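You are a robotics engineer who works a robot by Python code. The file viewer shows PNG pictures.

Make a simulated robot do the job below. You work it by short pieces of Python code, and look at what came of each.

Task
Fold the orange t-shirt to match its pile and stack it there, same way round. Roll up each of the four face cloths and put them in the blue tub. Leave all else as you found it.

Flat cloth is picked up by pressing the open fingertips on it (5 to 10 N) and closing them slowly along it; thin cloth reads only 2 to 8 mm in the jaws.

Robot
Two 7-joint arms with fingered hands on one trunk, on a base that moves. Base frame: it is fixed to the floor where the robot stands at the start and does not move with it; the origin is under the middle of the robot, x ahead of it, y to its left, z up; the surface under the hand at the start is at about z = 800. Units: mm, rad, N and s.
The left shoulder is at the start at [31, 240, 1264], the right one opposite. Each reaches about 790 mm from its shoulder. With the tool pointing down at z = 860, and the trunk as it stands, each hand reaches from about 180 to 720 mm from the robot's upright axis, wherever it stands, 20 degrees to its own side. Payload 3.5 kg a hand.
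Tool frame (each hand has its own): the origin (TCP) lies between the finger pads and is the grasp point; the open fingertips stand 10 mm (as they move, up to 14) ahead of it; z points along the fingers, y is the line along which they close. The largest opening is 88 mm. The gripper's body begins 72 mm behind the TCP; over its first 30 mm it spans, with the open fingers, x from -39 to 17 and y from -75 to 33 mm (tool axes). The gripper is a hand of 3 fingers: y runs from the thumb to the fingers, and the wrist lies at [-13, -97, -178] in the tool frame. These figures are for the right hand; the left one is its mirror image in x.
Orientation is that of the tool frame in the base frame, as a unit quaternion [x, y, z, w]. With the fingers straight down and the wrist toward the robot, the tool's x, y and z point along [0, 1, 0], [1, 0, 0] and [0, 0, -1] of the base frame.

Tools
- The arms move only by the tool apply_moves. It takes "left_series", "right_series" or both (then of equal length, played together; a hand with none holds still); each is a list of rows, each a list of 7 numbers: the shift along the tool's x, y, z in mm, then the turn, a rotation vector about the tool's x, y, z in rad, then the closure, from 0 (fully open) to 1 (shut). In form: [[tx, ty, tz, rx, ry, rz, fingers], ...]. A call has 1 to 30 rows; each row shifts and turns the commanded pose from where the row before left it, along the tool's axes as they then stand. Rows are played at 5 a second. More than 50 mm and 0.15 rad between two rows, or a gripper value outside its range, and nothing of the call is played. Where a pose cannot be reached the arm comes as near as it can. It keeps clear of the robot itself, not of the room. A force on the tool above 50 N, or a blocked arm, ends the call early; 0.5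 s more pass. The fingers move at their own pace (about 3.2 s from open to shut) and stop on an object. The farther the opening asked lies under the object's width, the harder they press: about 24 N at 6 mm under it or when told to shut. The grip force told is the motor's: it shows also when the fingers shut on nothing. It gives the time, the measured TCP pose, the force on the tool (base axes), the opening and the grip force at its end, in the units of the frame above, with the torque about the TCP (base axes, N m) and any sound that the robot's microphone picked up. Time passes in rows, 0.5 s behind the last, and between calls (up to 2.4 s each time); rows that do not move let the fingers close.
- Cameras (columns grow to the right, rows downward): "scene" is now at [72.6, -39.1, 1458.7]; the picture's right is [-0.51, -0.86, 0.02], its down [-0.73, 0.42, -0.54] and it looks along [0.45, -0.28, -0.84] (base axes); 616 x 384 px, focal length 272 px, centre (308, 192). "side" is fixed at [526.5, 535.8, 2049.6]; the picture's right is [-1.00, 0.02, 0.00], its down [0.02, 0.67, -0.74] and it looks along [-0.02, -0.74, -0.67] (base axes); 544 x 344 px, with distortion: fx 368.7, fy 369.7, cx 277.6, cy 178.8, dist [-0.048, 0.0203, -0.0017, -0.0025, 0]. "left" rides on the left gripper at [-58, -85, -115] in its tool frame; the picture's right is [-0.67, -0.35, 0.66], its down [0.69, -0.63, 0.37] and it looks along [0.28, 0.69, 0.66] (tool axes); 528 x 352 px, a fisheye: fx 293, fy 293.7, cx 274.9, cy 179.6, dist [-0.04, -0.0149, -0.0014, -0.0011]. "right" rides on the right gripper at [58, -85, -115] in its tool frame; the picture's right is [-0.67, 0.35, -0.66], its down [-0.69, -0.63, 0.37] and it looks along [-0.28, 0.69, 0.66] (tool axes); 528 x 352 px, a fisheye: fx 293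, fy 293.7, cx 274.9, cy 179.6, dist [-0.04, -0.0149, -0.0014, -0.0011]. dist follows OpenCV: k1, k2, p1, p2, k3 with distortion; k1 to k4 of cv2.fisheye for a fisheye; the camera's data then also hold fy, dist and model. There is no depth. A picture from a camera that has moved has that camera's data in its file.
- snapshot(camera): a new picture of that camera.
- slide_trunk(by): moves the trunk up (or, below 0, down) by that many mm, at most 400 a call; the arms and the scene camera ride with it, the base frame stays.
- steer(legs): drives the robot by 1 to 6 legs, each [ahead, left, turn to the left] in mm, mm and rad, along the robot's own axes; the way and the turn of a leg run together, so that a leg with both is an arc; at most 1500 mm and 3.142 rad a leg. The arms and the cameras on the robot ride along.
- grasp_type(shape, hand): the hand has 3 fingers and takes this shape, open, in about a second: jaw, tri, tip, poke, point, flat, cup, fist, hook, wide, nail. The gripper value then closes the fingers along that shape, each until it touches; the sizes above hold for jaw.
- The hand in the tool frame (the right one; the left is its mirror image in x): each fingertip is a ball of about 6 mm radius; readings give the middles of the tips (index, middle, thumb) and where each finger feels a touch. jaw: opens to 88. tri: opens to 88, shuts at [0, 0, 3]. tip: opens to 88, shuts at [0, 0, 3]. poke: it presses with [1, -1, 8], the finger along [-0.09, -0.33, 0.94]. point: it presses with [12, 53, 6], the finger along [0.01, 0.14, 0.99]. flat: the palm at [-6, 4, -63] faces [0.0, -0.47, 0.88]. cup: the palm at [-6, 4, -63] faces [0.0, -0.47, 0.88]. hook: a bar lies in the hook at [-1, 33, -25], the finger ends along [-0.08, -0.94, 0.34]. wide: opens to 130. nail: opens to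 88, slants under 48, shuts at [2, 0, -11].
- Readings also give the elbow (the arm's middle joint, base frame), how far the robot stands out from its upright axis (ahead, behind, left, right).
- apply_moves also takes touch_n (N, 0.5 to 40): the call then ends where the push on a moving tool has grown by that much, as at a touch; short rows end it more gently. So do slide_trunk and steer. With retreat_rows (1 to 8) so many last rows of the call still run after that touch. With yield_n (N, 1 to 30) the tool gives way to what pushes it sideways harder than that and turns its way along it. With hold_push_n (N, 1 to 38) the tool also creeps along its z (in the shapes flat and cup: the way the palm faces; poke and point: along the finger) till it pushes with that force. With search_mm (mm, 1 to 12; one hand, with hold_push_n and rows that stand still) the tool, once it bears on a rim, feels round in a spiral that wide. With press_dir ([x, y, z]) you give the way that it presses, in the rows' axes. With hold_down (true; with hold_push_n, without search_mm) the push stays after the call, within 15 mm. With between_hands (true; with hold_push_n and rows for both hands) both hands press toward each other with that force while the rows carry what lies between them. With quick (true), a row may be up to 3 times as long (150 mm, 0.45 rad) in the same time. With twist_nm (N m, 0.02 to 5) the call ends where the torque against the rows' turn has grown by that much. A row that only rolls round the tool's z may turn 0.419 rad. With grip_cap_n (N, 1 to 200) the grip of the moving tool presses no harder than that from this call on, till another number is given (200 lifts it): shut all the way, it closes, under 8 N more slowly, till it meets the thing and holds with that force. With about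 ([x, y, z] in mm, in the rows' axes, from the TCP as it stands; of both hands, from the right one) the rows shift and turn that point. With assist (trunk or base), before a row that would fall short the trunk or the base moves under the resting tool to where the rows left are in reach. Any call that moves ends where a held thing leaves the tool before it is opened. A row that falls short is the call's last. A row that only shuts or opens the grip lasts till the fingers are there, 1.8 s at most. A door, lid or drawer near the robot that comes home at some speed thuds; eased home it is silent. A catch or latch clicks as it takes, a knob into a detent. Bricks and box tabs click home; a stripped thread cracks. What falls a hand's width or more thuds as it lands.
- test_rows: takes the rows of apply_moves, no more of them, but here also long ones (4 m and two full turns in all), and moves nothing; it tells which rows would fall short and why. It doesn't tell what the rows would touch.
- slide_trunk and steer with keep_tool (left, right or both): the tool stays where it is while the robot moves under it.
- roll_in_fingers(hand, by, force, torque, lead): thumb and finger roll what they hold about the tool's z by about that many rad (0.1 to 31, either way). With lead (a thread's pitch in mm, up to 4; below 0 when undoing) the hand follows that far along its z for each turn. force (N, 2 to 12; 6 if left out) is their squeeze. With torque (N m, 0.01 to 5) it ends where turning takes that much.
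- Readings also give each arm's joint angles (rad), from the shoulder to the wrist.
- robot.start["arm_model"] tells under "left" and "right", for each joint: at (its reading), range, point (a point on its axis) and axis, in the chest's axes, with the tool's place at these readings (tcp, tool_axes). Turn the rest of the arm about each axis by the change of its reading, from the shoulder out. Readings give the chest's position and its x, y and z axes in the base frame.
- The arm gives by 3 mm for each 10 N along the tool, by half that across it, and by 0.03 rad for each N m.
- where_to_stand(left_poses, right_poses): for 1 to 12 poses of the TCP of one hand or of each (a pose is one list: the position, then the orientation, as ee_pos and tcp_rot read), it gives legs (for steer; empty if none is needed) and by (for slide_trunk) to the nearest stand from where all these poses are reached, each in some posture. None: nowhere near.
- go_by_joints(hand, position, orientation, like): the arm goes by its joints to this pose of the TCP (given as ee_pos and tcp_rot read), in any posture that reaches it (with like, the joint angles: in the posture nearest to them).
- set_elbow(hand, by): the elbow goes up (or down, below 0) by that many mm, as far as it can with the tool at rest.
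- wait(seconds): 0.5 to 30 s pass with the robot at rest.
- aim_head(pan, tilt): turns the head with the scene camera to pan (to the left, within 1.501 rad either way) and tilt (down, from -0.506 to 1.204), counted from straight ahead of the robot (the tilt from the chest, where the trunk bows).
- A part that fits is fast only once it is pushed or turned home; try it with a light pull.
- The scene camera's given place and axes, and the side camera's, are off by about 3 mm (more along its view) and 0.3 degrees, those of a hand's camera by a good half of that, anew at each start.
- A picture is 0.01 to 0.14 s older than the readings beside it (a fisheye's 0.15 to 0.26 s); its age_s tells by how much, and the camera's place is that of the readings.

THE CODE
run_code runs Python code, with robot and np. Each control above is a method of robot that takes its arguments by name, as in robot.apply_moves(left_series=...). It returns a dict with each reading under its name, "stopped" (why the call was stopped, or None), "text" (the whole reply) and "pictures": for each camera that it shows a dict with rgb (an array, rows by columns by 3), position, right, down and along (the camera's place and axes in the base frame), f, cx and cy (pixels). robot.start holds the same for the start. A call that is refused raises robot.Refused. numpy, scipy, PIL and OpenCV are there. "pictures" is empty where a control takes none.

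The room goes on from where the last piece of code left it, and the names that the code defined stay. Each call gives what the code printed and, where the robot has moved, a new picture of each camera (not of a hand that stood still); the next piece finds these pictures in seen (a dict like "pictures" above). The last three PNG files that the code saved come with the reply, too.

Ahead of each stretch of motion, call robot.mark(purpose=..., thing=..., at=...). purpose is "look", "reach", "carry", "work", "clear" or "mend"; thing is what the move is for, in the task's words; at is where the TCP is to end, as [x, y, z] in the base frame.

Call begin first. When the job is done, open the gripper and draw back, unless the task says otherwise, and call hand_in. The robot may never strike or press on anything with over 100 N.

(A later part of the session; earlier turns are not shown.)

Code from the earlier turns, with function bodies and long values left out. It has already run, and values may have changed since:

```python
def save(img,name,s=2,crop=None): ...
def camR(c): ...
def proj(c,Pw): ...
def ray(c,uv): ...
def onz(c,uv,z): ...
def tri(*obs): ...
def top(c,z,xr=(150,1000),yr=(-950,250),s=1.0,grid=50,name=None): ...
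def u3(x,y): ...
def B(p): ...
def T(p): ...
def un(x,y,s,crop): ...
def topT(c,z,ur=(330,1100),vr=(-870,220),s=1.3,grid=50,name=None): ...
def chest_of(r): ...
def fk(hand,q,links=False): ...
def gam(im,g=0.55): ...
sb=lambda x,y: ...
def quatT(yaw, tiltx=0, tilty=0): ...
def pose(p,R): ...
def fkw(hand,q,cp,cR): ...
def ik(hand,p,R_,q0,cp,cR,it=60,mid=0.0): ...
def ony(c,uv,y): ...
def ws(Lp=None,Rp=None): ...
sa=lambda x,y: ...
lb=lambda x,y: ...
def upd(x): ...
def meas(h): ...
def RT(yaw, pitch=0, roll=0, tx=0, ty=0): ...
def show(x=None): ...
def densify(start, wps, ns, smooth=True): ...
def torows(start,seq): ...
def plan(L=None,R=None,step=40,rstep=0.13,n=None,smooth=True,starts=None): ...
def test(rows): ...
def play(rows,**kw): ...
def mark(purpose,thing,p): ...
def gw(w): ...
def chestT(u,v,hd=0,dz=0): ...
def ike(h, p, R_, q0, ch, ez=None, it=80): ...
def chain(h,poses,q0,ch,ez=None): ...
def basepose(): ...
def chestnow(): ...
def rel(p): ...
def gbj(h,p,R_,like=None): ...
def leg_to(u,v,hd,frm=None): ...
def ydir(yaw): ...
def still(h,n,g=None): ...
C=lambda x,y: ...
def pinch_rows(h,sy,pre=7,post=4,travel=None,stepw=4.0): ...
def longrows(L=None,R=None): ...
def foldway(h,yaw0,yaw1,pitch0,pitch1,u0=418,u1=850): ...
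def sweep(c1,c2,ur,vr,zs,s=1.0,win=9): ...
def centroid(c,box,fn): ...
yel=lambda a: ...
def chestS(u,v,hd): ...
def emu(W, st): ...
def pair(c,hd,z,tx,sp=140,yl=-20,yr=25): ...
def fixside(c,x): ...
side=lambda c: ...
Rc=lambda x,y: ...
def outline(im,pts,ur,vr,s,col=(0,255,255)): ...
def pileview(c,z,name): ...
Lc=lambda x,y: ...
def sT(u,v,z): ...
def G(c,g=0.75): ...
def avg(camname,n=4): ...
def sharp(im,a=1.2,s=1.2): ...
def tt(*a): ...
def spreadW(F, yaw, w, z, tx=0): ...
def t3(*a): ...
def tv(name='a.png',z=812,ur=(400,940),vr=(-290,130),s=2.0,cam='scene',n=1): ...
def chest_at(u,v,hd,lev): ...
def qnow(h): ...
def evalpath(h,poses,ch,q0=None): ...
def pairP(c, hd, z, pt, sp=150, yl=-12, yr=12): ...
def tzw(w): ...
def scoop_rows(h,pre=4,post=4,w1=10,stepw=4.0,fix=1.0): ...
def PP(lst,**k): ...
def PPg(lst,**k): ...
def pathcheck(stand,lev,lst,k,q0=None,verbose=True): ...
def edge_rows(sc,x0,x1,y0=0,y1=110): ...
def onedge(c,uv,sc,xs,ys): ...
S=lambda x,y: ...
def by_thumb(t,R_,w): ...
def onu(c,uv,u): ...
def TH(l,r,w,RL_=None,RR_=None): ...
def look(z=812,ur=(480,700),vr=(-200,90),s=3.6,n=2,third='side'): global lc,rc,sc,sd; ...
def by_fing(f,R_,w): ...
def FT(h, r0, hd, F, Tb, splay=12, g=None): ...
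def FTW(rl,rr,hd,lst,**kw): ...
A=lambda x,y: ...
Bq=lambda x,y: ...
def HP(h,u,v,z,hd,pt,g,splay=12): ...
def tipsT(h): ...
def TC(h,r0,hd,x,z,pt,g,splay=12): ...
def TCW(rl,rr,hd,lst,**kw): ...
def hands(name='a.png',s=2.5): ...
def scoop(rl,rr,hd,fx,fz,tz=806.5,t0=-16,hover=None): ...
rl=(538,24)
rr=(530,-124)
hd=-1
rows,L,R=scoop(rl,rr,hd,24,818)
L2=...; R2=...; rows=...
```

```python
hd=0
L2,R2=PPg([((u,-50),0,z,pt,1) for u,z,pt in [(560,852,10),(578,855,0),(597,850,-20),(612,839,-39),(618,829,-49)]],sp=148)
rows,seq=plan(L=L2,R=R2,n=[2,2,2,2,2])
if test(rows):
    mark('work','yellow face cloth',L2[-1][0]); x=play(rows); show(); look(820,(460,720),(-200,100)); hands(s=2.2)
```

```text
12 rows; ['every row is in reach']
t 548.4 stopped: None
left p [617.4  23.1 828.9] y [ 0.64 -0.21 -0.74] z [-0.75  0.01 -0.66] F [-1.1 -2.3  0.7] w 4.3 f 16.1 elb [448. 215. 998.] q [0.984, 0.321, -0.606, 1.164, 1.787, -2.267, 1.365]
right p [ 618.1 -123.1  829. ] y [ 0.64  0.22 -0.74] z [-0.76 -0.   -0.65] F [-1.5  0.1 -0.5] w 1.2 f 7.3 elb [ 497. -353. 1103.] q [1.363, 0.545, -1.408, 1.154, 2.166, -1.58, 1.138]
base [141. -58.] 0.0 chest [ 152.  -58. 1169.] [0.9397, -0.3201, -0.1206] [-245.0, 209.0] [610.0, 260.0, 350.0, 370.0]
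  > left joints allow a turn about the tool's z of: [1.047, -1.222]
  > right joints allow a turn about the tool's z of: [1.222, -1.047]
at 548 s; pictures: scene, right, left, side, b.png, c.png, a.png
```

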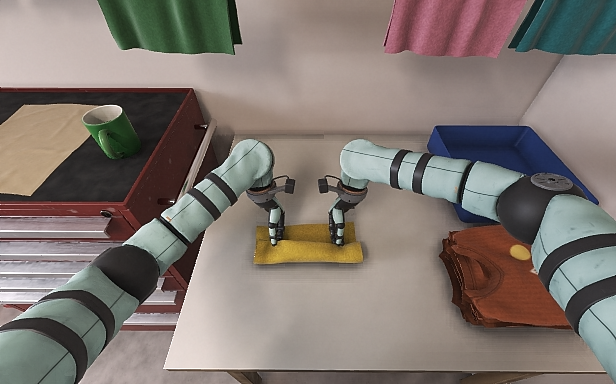

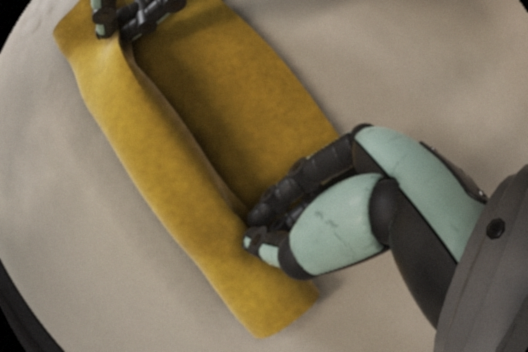

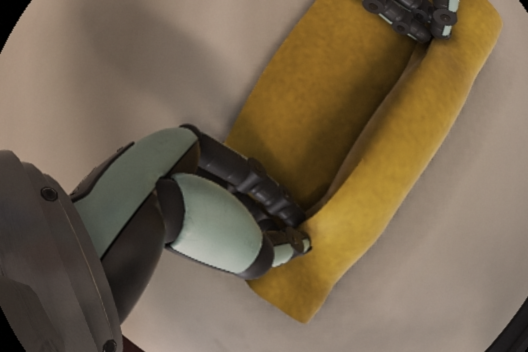

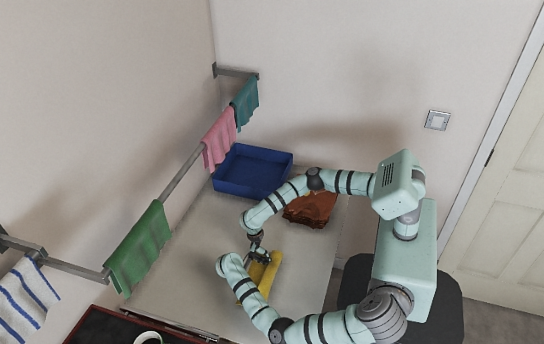

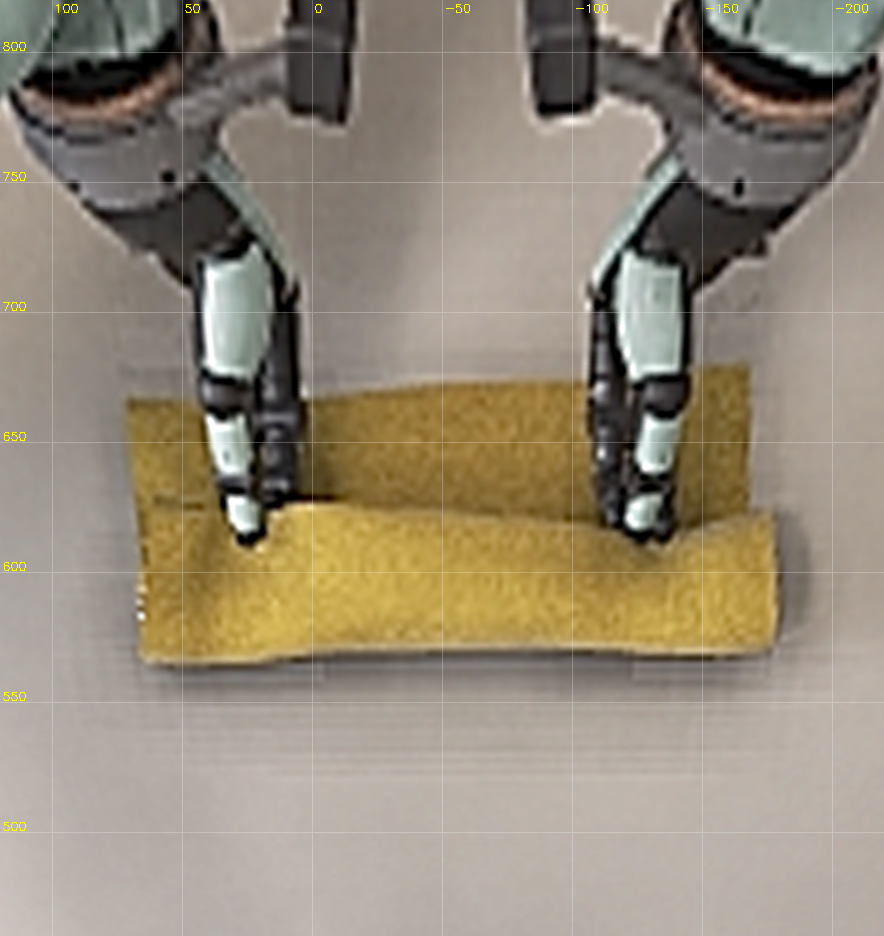

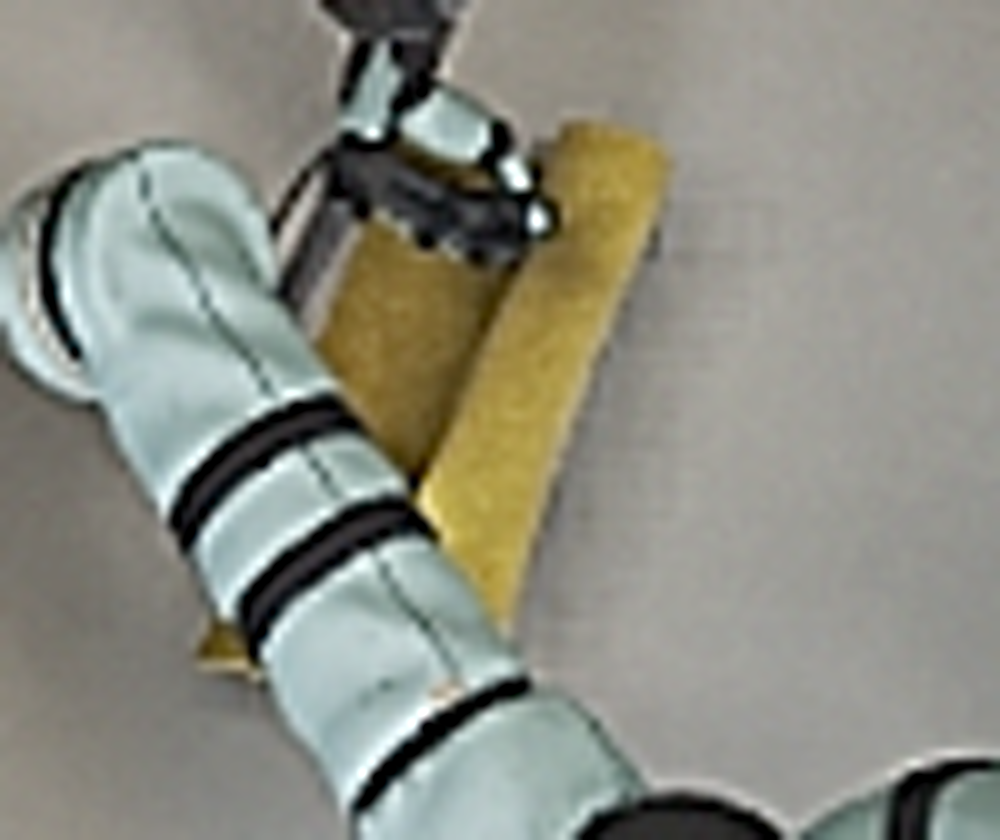

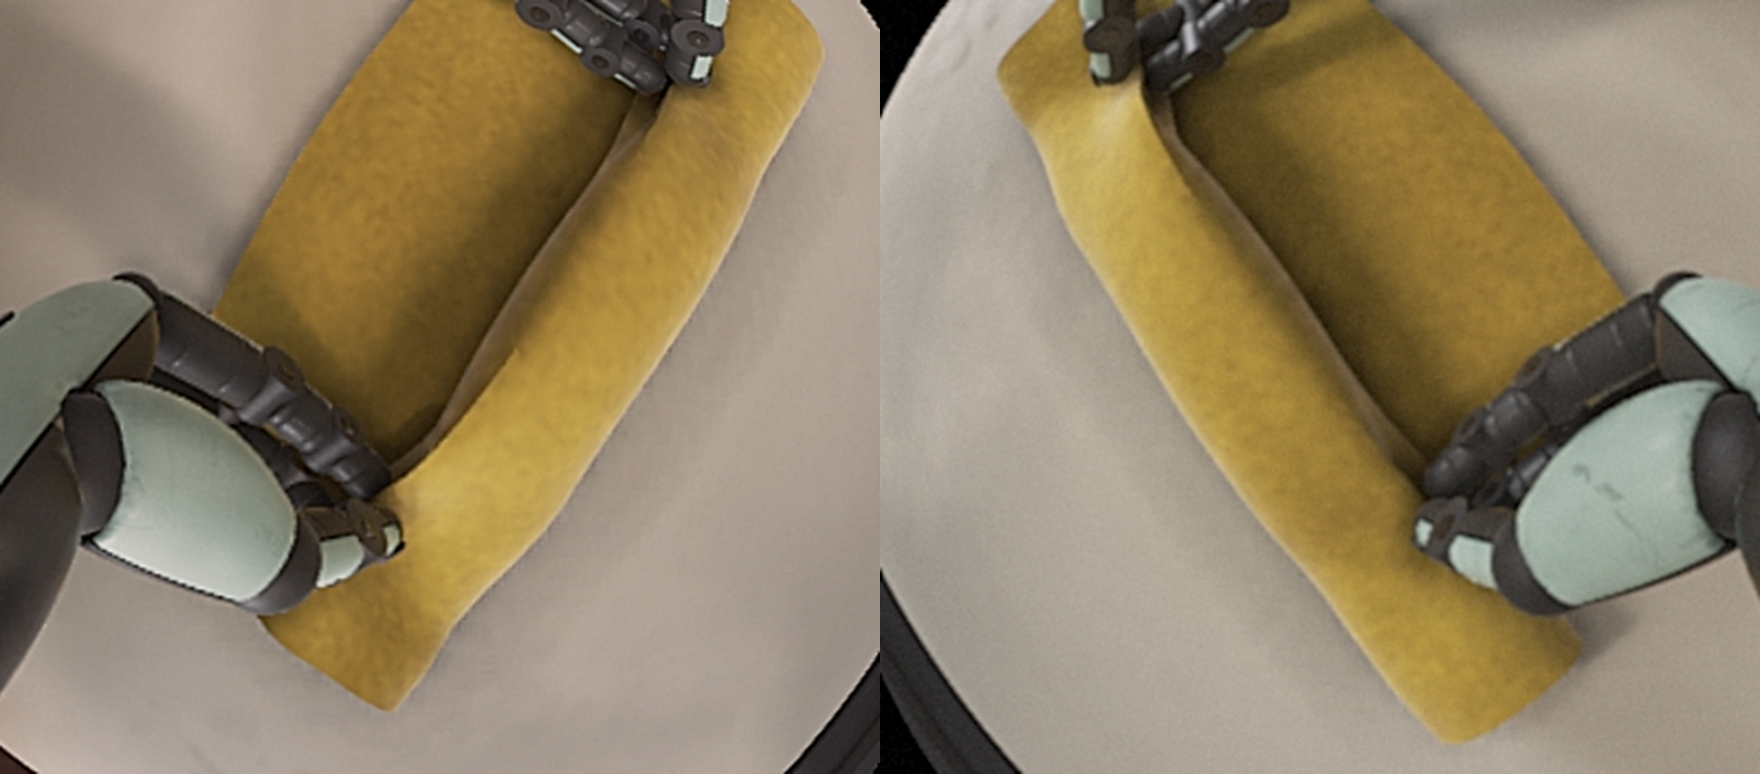

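```python
rl=(570,24); rr=(570,-124); hd=0
L0,R0=TCW(rl,rr,hd,[(53,824,-52,1)])
L,R=FTW(rl,rr,hd,[((63,817),(45,828)),((80,821),(45,830)),((78,856),(40,856)),((38,858),(-14,843))])
rows,seq=plan(L=L0+L,R=R0+R,n=[1,3,3,2,3],smooth=False)
if test(rows):
    mark('work','yellow face cloth',L[-1][0]); x=play(rows); show(); look(822,(500,720),(-200,100))
```

```text
12 rows; ['every row is in reach']
t 551.3 stopped: None
left p [582.3  24.5 853.1] y [ 0.94 -0.21  0.27] z [ 0.28  0.   -0.96] F [ 0.9 -0.3  1. ] w 41.2 f 0.1 elb [319. 303. 919.] q [0.471, 0.527, -0.812, 2.183, 0.401, -1.676, 1.375]
right p [ 581.2 -124.3  852.8] y [0.94 0.2  0.27] z [ 0.28  0.   -0.96] F [-1.9  0.4  1. ] w 41.5 f 0.1 elb [ 461. -431. 1081.] q [1.201, 0.778, -1.578, 2.185, 0.634, -1.731, 2.229]
base [141. -58.] 0.0 chest [ 151.  -58. 1169.] [0.9398, -0.3201, -0.1199] [-245.0, 209.0] [490.0, 260.0, 430.0, 440.0]
  > left joints allow a turn about the tool's z of: [5.585, -0.873]
  > right joints allow a turn about the tool's z of: [1.396, -3.491]
at 551 s; pictures: scene, right, left, side, a.png, b.png, c.png
```

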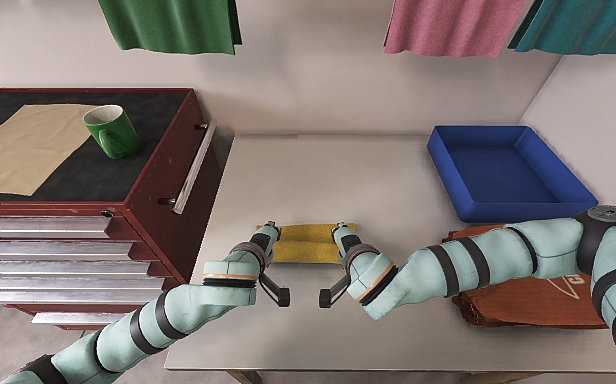

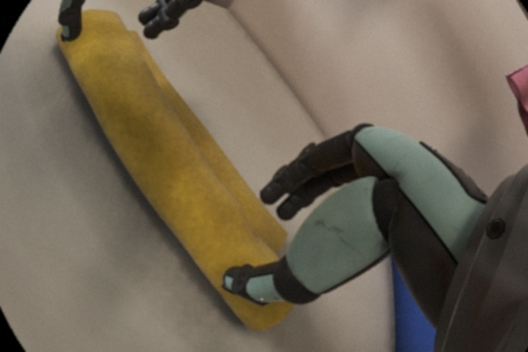

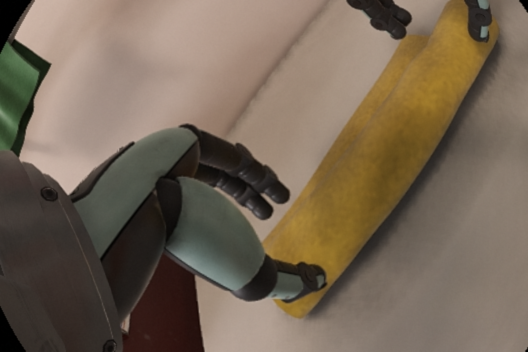

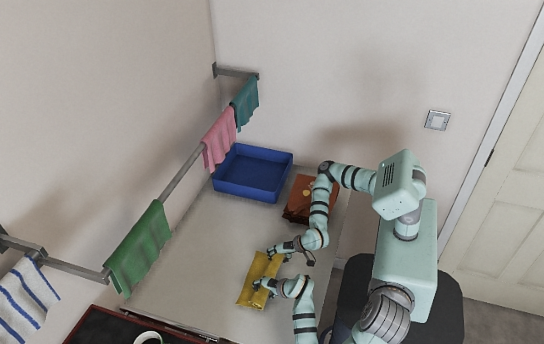

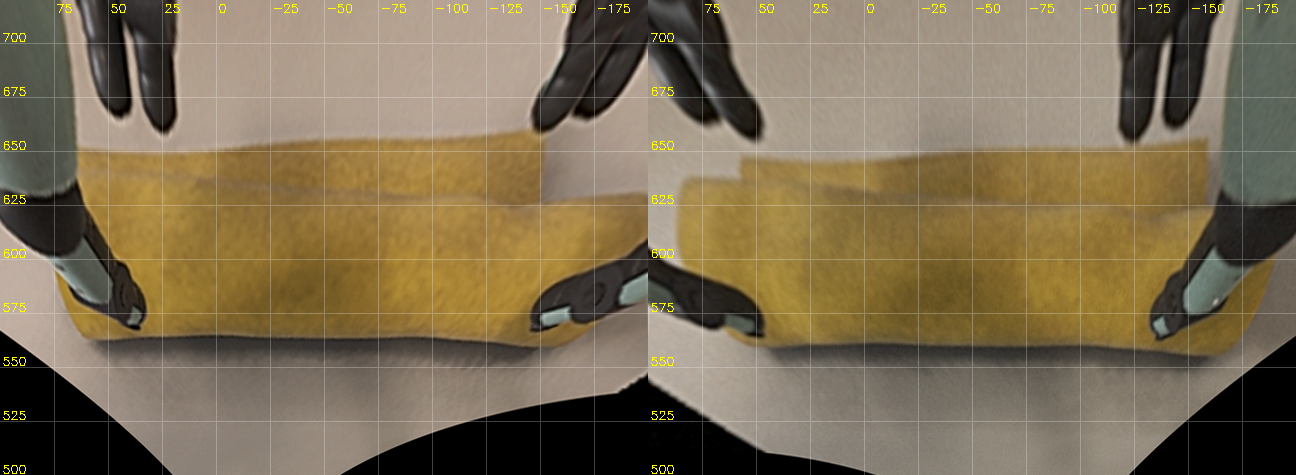

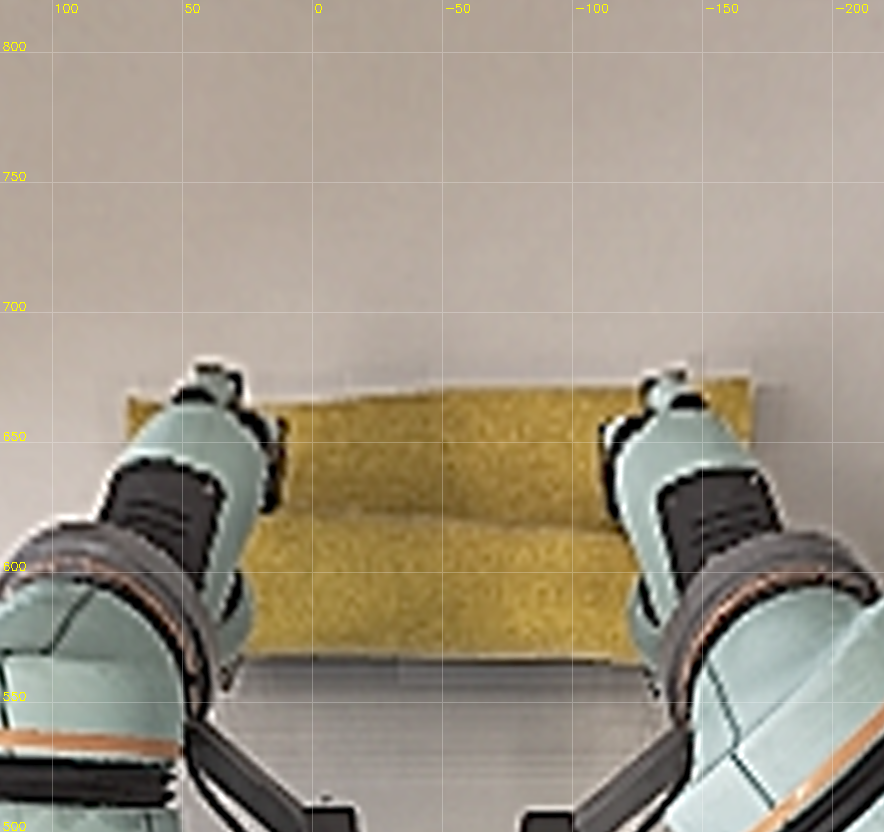

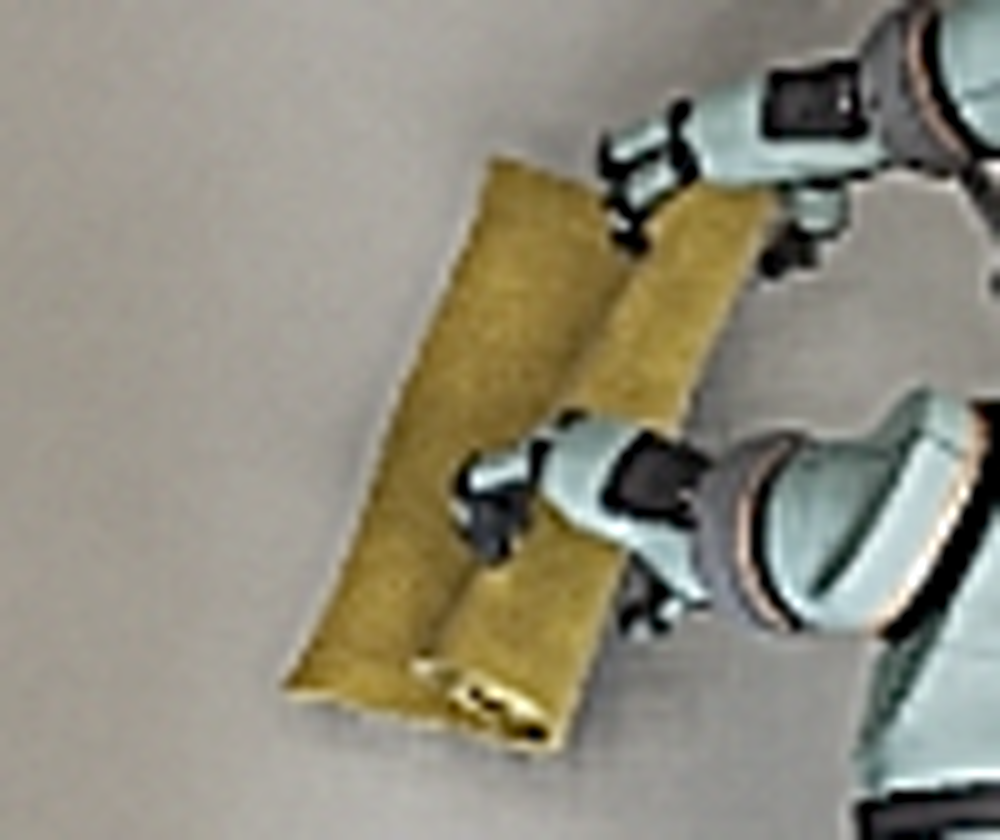

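```python
rl=(567,22); rr=(565,-124); hd=0
rows,L,R=scoop(rl,rr,hd,25,820)
if test(rows):
    mark('work','yellow face cloth',L[-1][0]); x=play(rows,grip_cap_n=16); show()
    L2,R2=TCW(rl,rr,hd,[(15,829,20,1),(19,844,16,1)])
    rows,seq=plan(L=L2,R=R2,n=[2,2]); x=play(rows); show(); look(822,(500,720),(-200,100)); hands(s=2.2)
```

```text
12 rows; ['every row is in reach']
t 554.2 stopped: None
left p [577.7  21.8 818. ] y [ 0.81 -0.21  0.54] z [ 0.55 -0.   -0.83] F [ 0.  -1.   2.5] w 0.0 f 0.1 elb [283. 317. 910.] q [0.361, 0.571, -1.004, 2.075, -0.257, -1.335, 1.525]
right p [ 576.2 -124.4  817.7] y [0.81 0.22 0.54] z [ 0.56 -0.   -0.83] F [-3.4  1.5  4. ] w 14.2 f 16.2 elb [ 440. -420. 1025.] q [1.038, 0.679, -1.717, 2.072, 0.176, -1.878, 2.374]
base [141. -58.] 0.0 chest [ 149.  -58. 1169.] [0.9399, -0.3202, -0.1188] [-245.0, 209.0] [460.0, 260.0, 440.0, 430.0]
  > left_mean force: [-0.32, -1.17, 2.02]
  > right_mean force: [-2.62, 2.56, 3.69]
  > left joints allow a turn about the tool's z of: [2.269, -1.047]
  > right joints allow a turn about the tool's z of: [1.571, -3.491]
t 555.8 stopped: None
left p [587.   22.  842.9] y [ 0.94 -0.2   0.27] z [ 0.27 -0.   -0.96] F [-0.  -1.4 -2.1] w 0.0 f 15.7 elb [318. 301. 917.] q [0.466, 0.515, -0.812, 2.14, 0.379, -1.625, 1.358]
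right p [ 584.3 -124.   842.8] y [0.94 0.2  0.26] z [ 0.27  0.   -0.96] F [-2.8  0.9  0.2] w 9.3 f 15.9 elb [ 461. -430. 1079.] q [1.194, 0.768, -1.59, 2.149, 0.611, -1.689, 2.217]
base [141. -58.] 0.0 chest [ 150.  -58. 1169.] [0.9399, -0.3201, -0.119] [-245.0, 209.0] [480.0, 260.0, 430.0, 440.0]
  > left joints allow a turn about the tool's z of: [6.109, -0.873]
  > right joints allow a turn about the tool's z of: [1.396, -3.491]
at 556 s; pictures: scene, right, left, side, b.png, c.png, a.png
```

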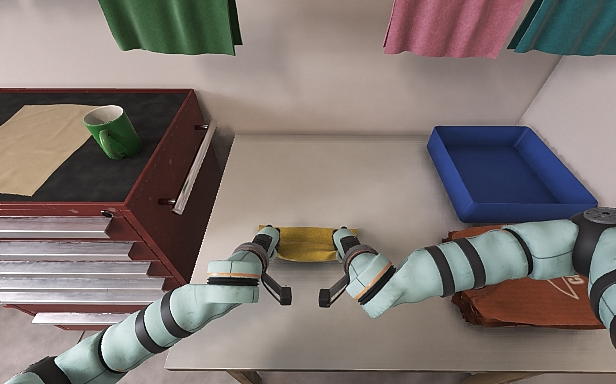

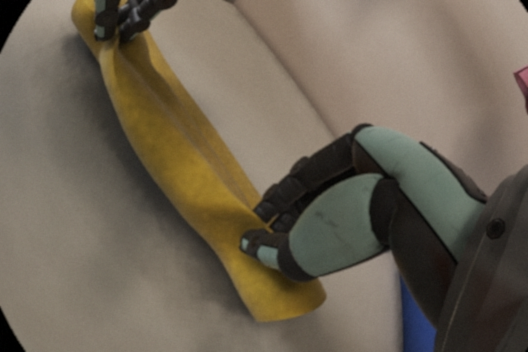

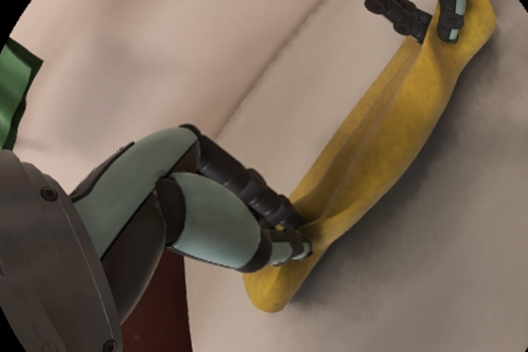

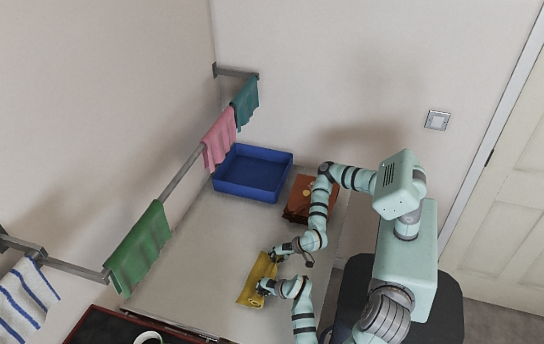

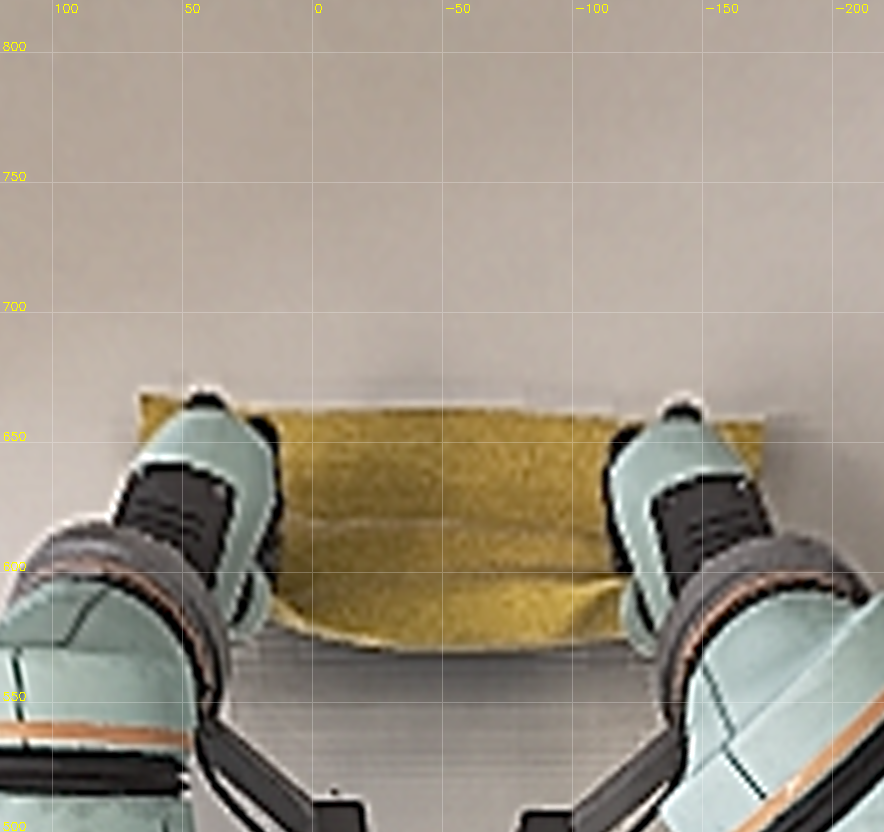

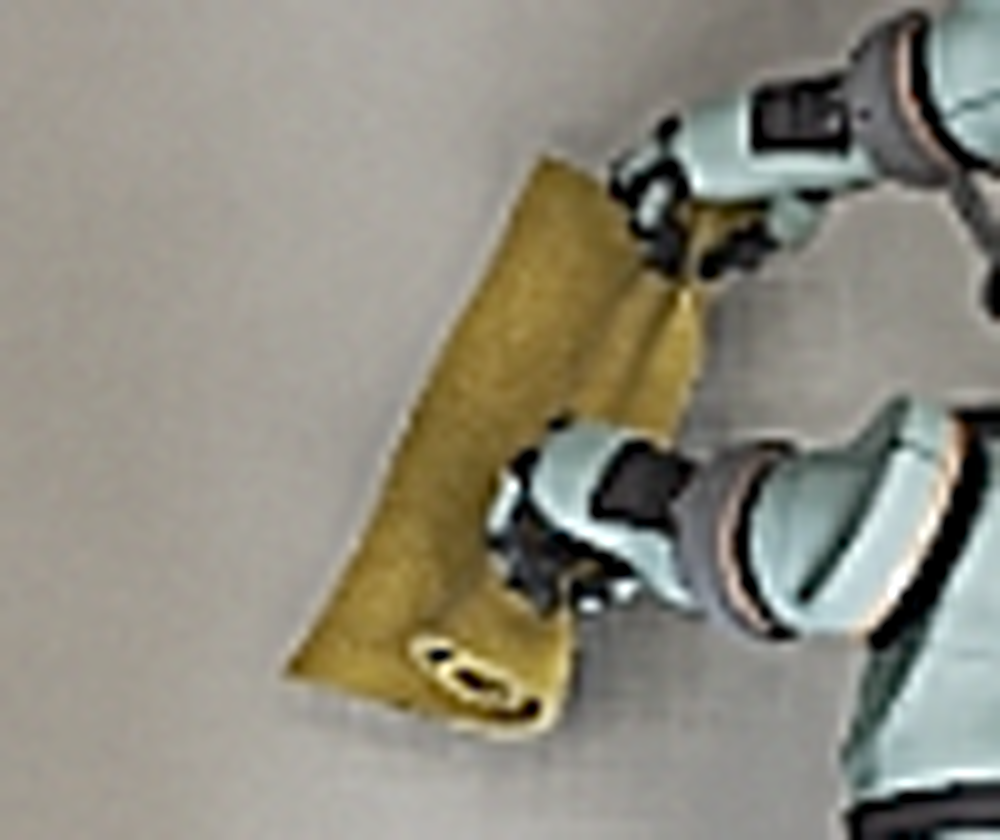

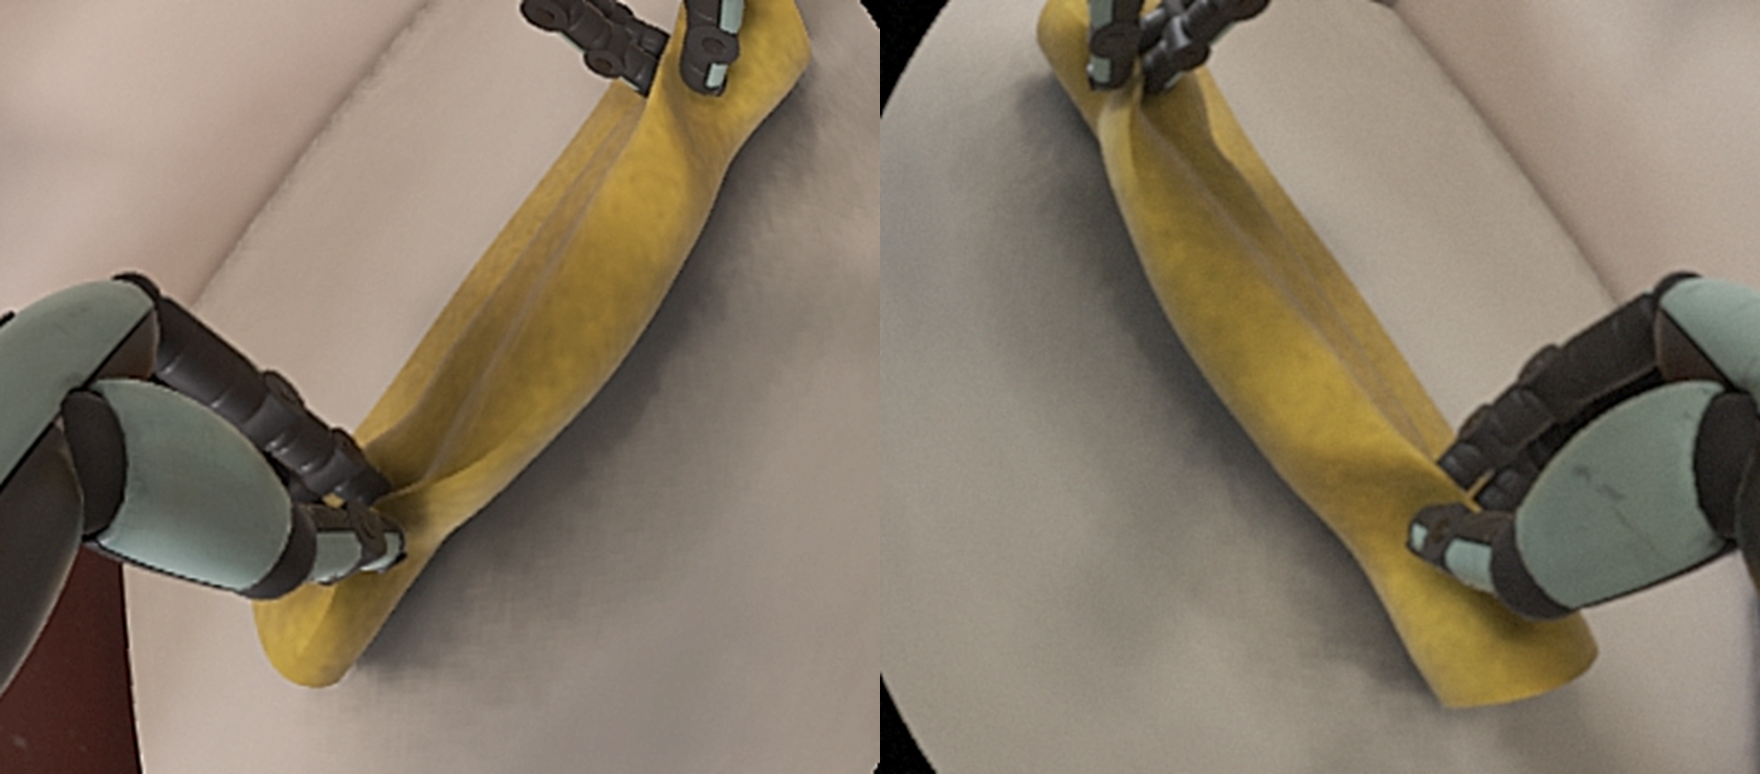

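```python
L2,R2=PPg([((u,-51),0,z,pt,1) for u,z,pt in [(599,855,12),(618,859,1),(638,854,-20),(654,842,-39),(662,827,-51)]],sp=147)
rows,seq=plan(L=L2,R=R2,n=[2,2,2,2,2])
if test(rows):
    mark('work','yellow face cloth',L2[-1][0]); x=play(rows); show(); look(822,(540,740),(-200,100)); hands(s=2.2)
```

```text
12 rows; ['every row is in reach']
t 558.8 stopped: None
left p [663.1  21.3 827.2] y [ 0.61 -0.21 -0.76] z [-0.78  0.   -0.63] F [ 0.2 -2.5  4.2] w 0.0 f 15.5 elb [ 474.  161. 1037.] q [1.161, 0.178, -0.469, 0.693, 1.606, -2.176, 1.07]
right p [ 663.3 -124.   827.6] y [ 0.62  0.21 -0.76] z [-0.78  0.   -0.63] F [-2.1  0.6 -0.5] w 8.7 f 16.5 elb [ 502. -295. 1100.] q [1.412, 0.361, -1.414, 0.71, 2.295, -1.684, 0.929]
base [141. -58.] 0.0 chest [ 152.  -58. 1168.] [0.9396, -0.3201, -0.1214] [-245.0, 209.0] [660.0, 260.0, 300.0, 310.0]
  > left joints allow a turn about the tool's z of: [0.524, -0.698]
  > right joints allow a turn about the tool's z of: [0.524, -0.524]
at 559 s; pictures: scene, right, left, side, b.png, c.png, a.png
```

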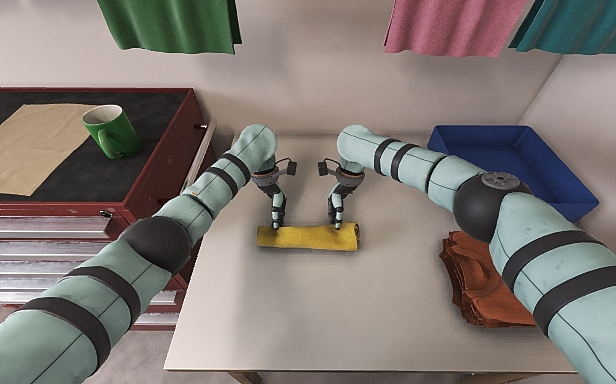

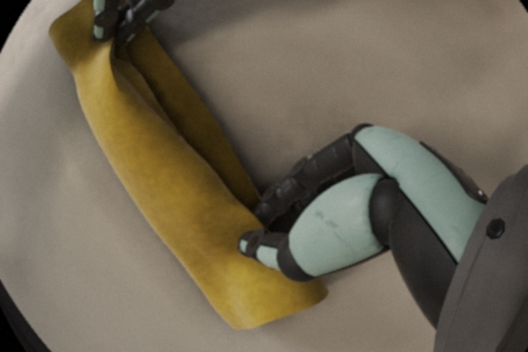

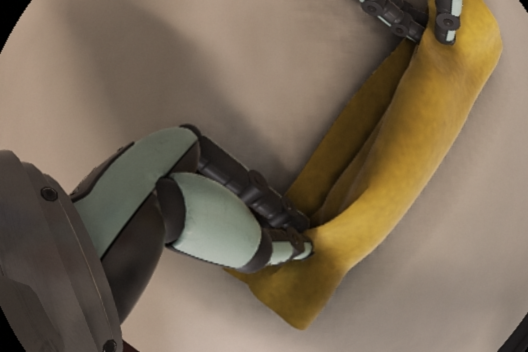

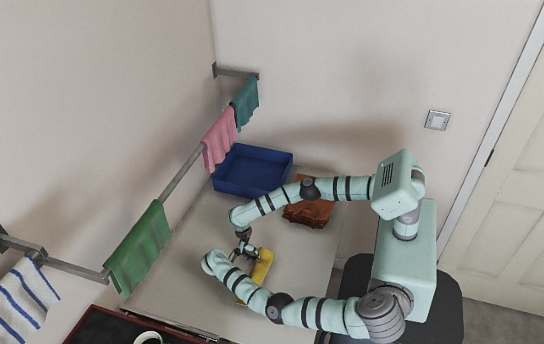

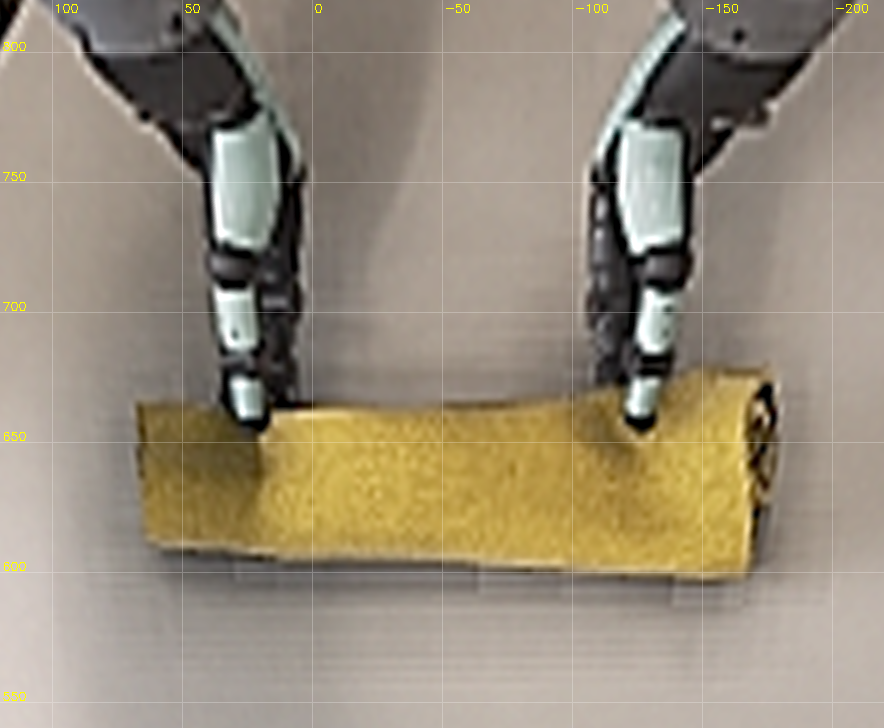

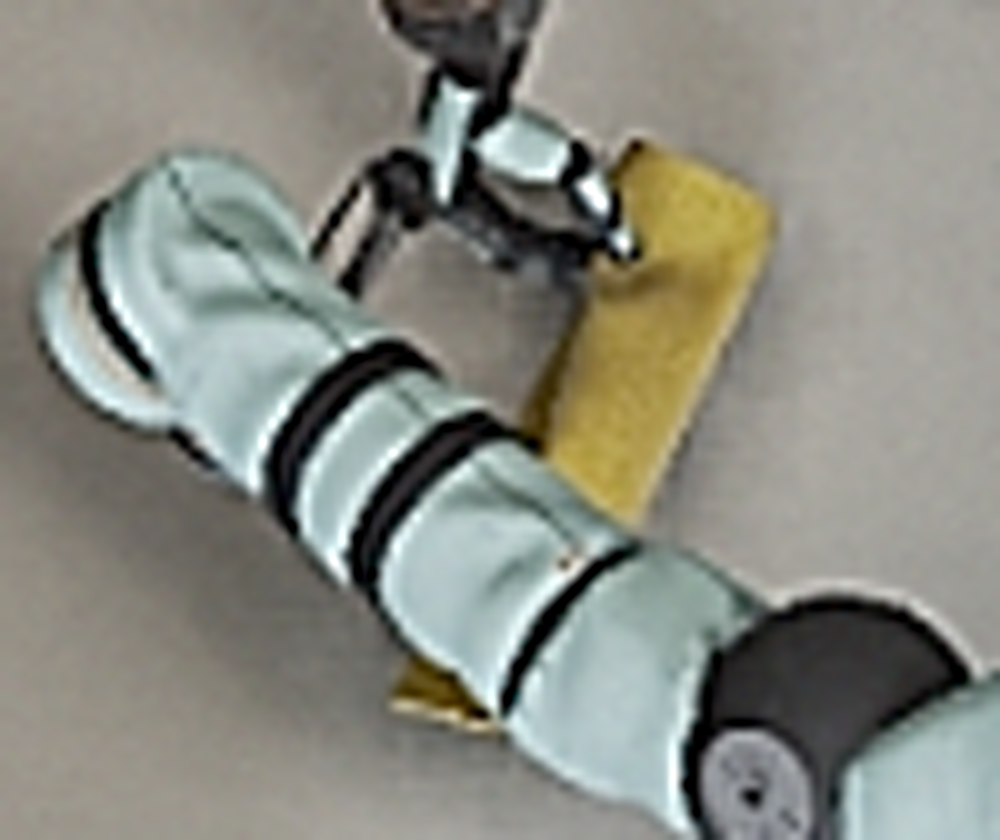

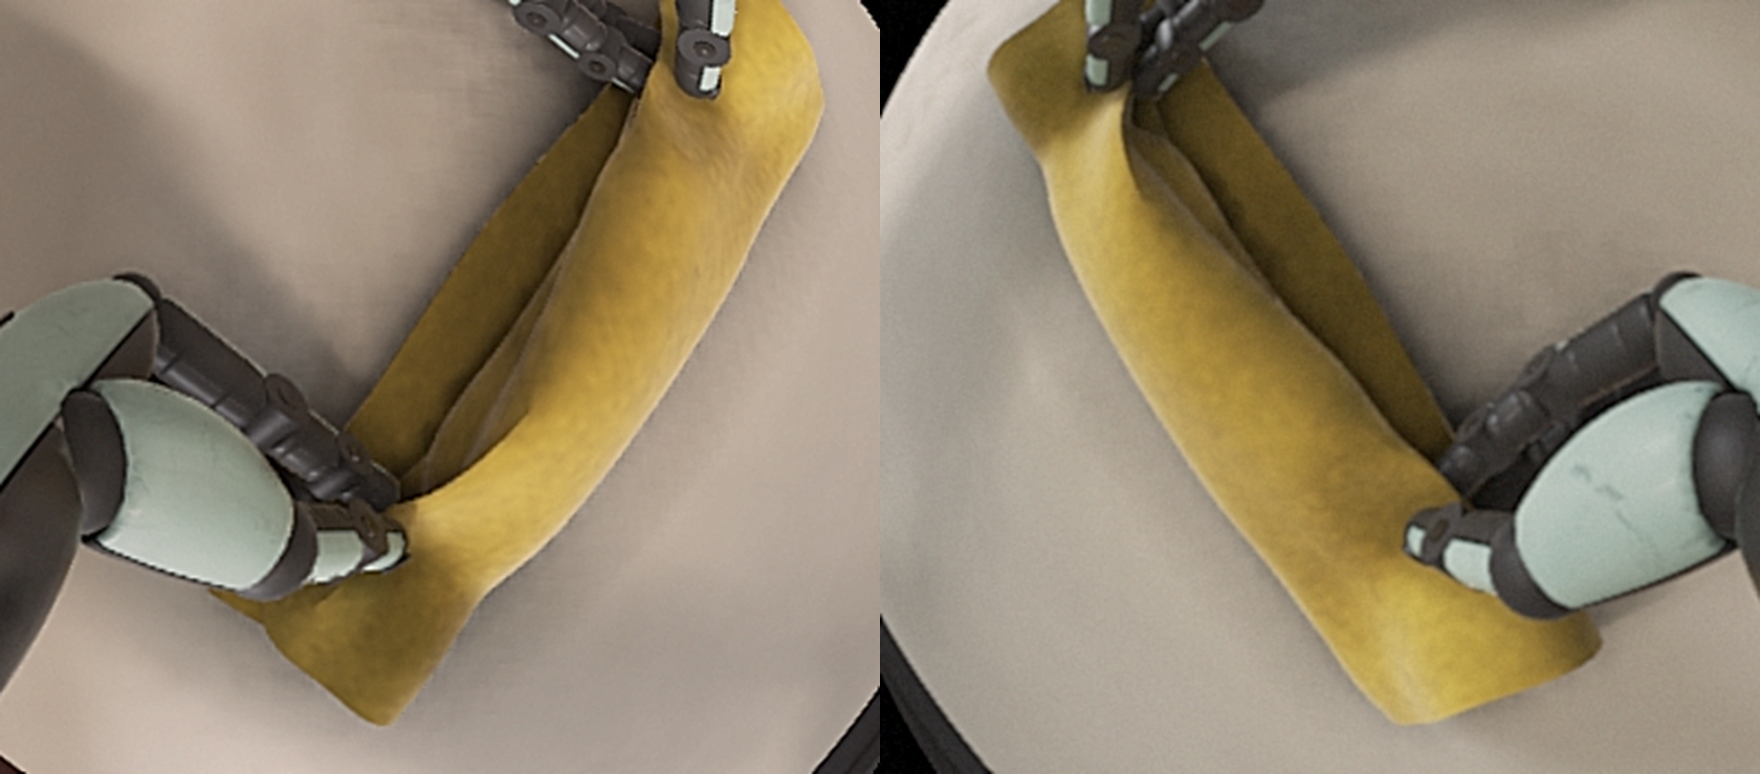

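```python
rl=(608,22); rr=(600,-124); hd=0
L0,R0=TCW(rl,rr,hd,[(55,823,-52,1)])
L,R=FTW(rl,rr,hd,[((65,815),(46,828)),((84,819),(46,830)),((84,856),(30,858)),((76,860),(-12,856))])
rows,seq=plan(L=L0+L,R=R0+R,n=[1,3,3,3,6],smooth=False)
if test(rows):
    mark('clear','yellow face cloth',L[-1][0]); x=play(rows); show(); look(825,(540,740),(-200,100))
```

```text
16 rows; ['every row is in reach']
t 562.3 stopped: None
left p [638.7  22.9 860.9] y [ 0.98 -0.21  0.05] z [ 0.05  0.   -1.  ] F [ 3.  -0.2 -0.1] w 79.5 f 0.1 elb [373. 270. 936.] q [0.651, 0.431, -0.628, 1.929, 0.808, -1.796, 1.257]
right p [ 630.8 -125.   862.1] y [0.98 0.2  0.04] z [ 0.04  0.   -1.  ] F [-0.6  0.1  0.8] w 79.8 f 0.2 elb [ 481. -422. 1141.] q [1.417, 0.81, -1.59, 1.969, 0.956, -1.349, 1.963]
base [141. -58.] 0.0 chest [ 151.  -58. 1168.] [0.9397, -0.3201, -0.1204] [-245.0, 209.0] [560.0, 260.0, 400.0, 430.0]
  > left joints allow a turn about the tool's z of: [5.061, -1.047]
  > right joints allow a turn about the tool's z of: [0.873, -0.873]
at 562 s; pictures: scene, right, left, side, a.png, b.png, c.png
```

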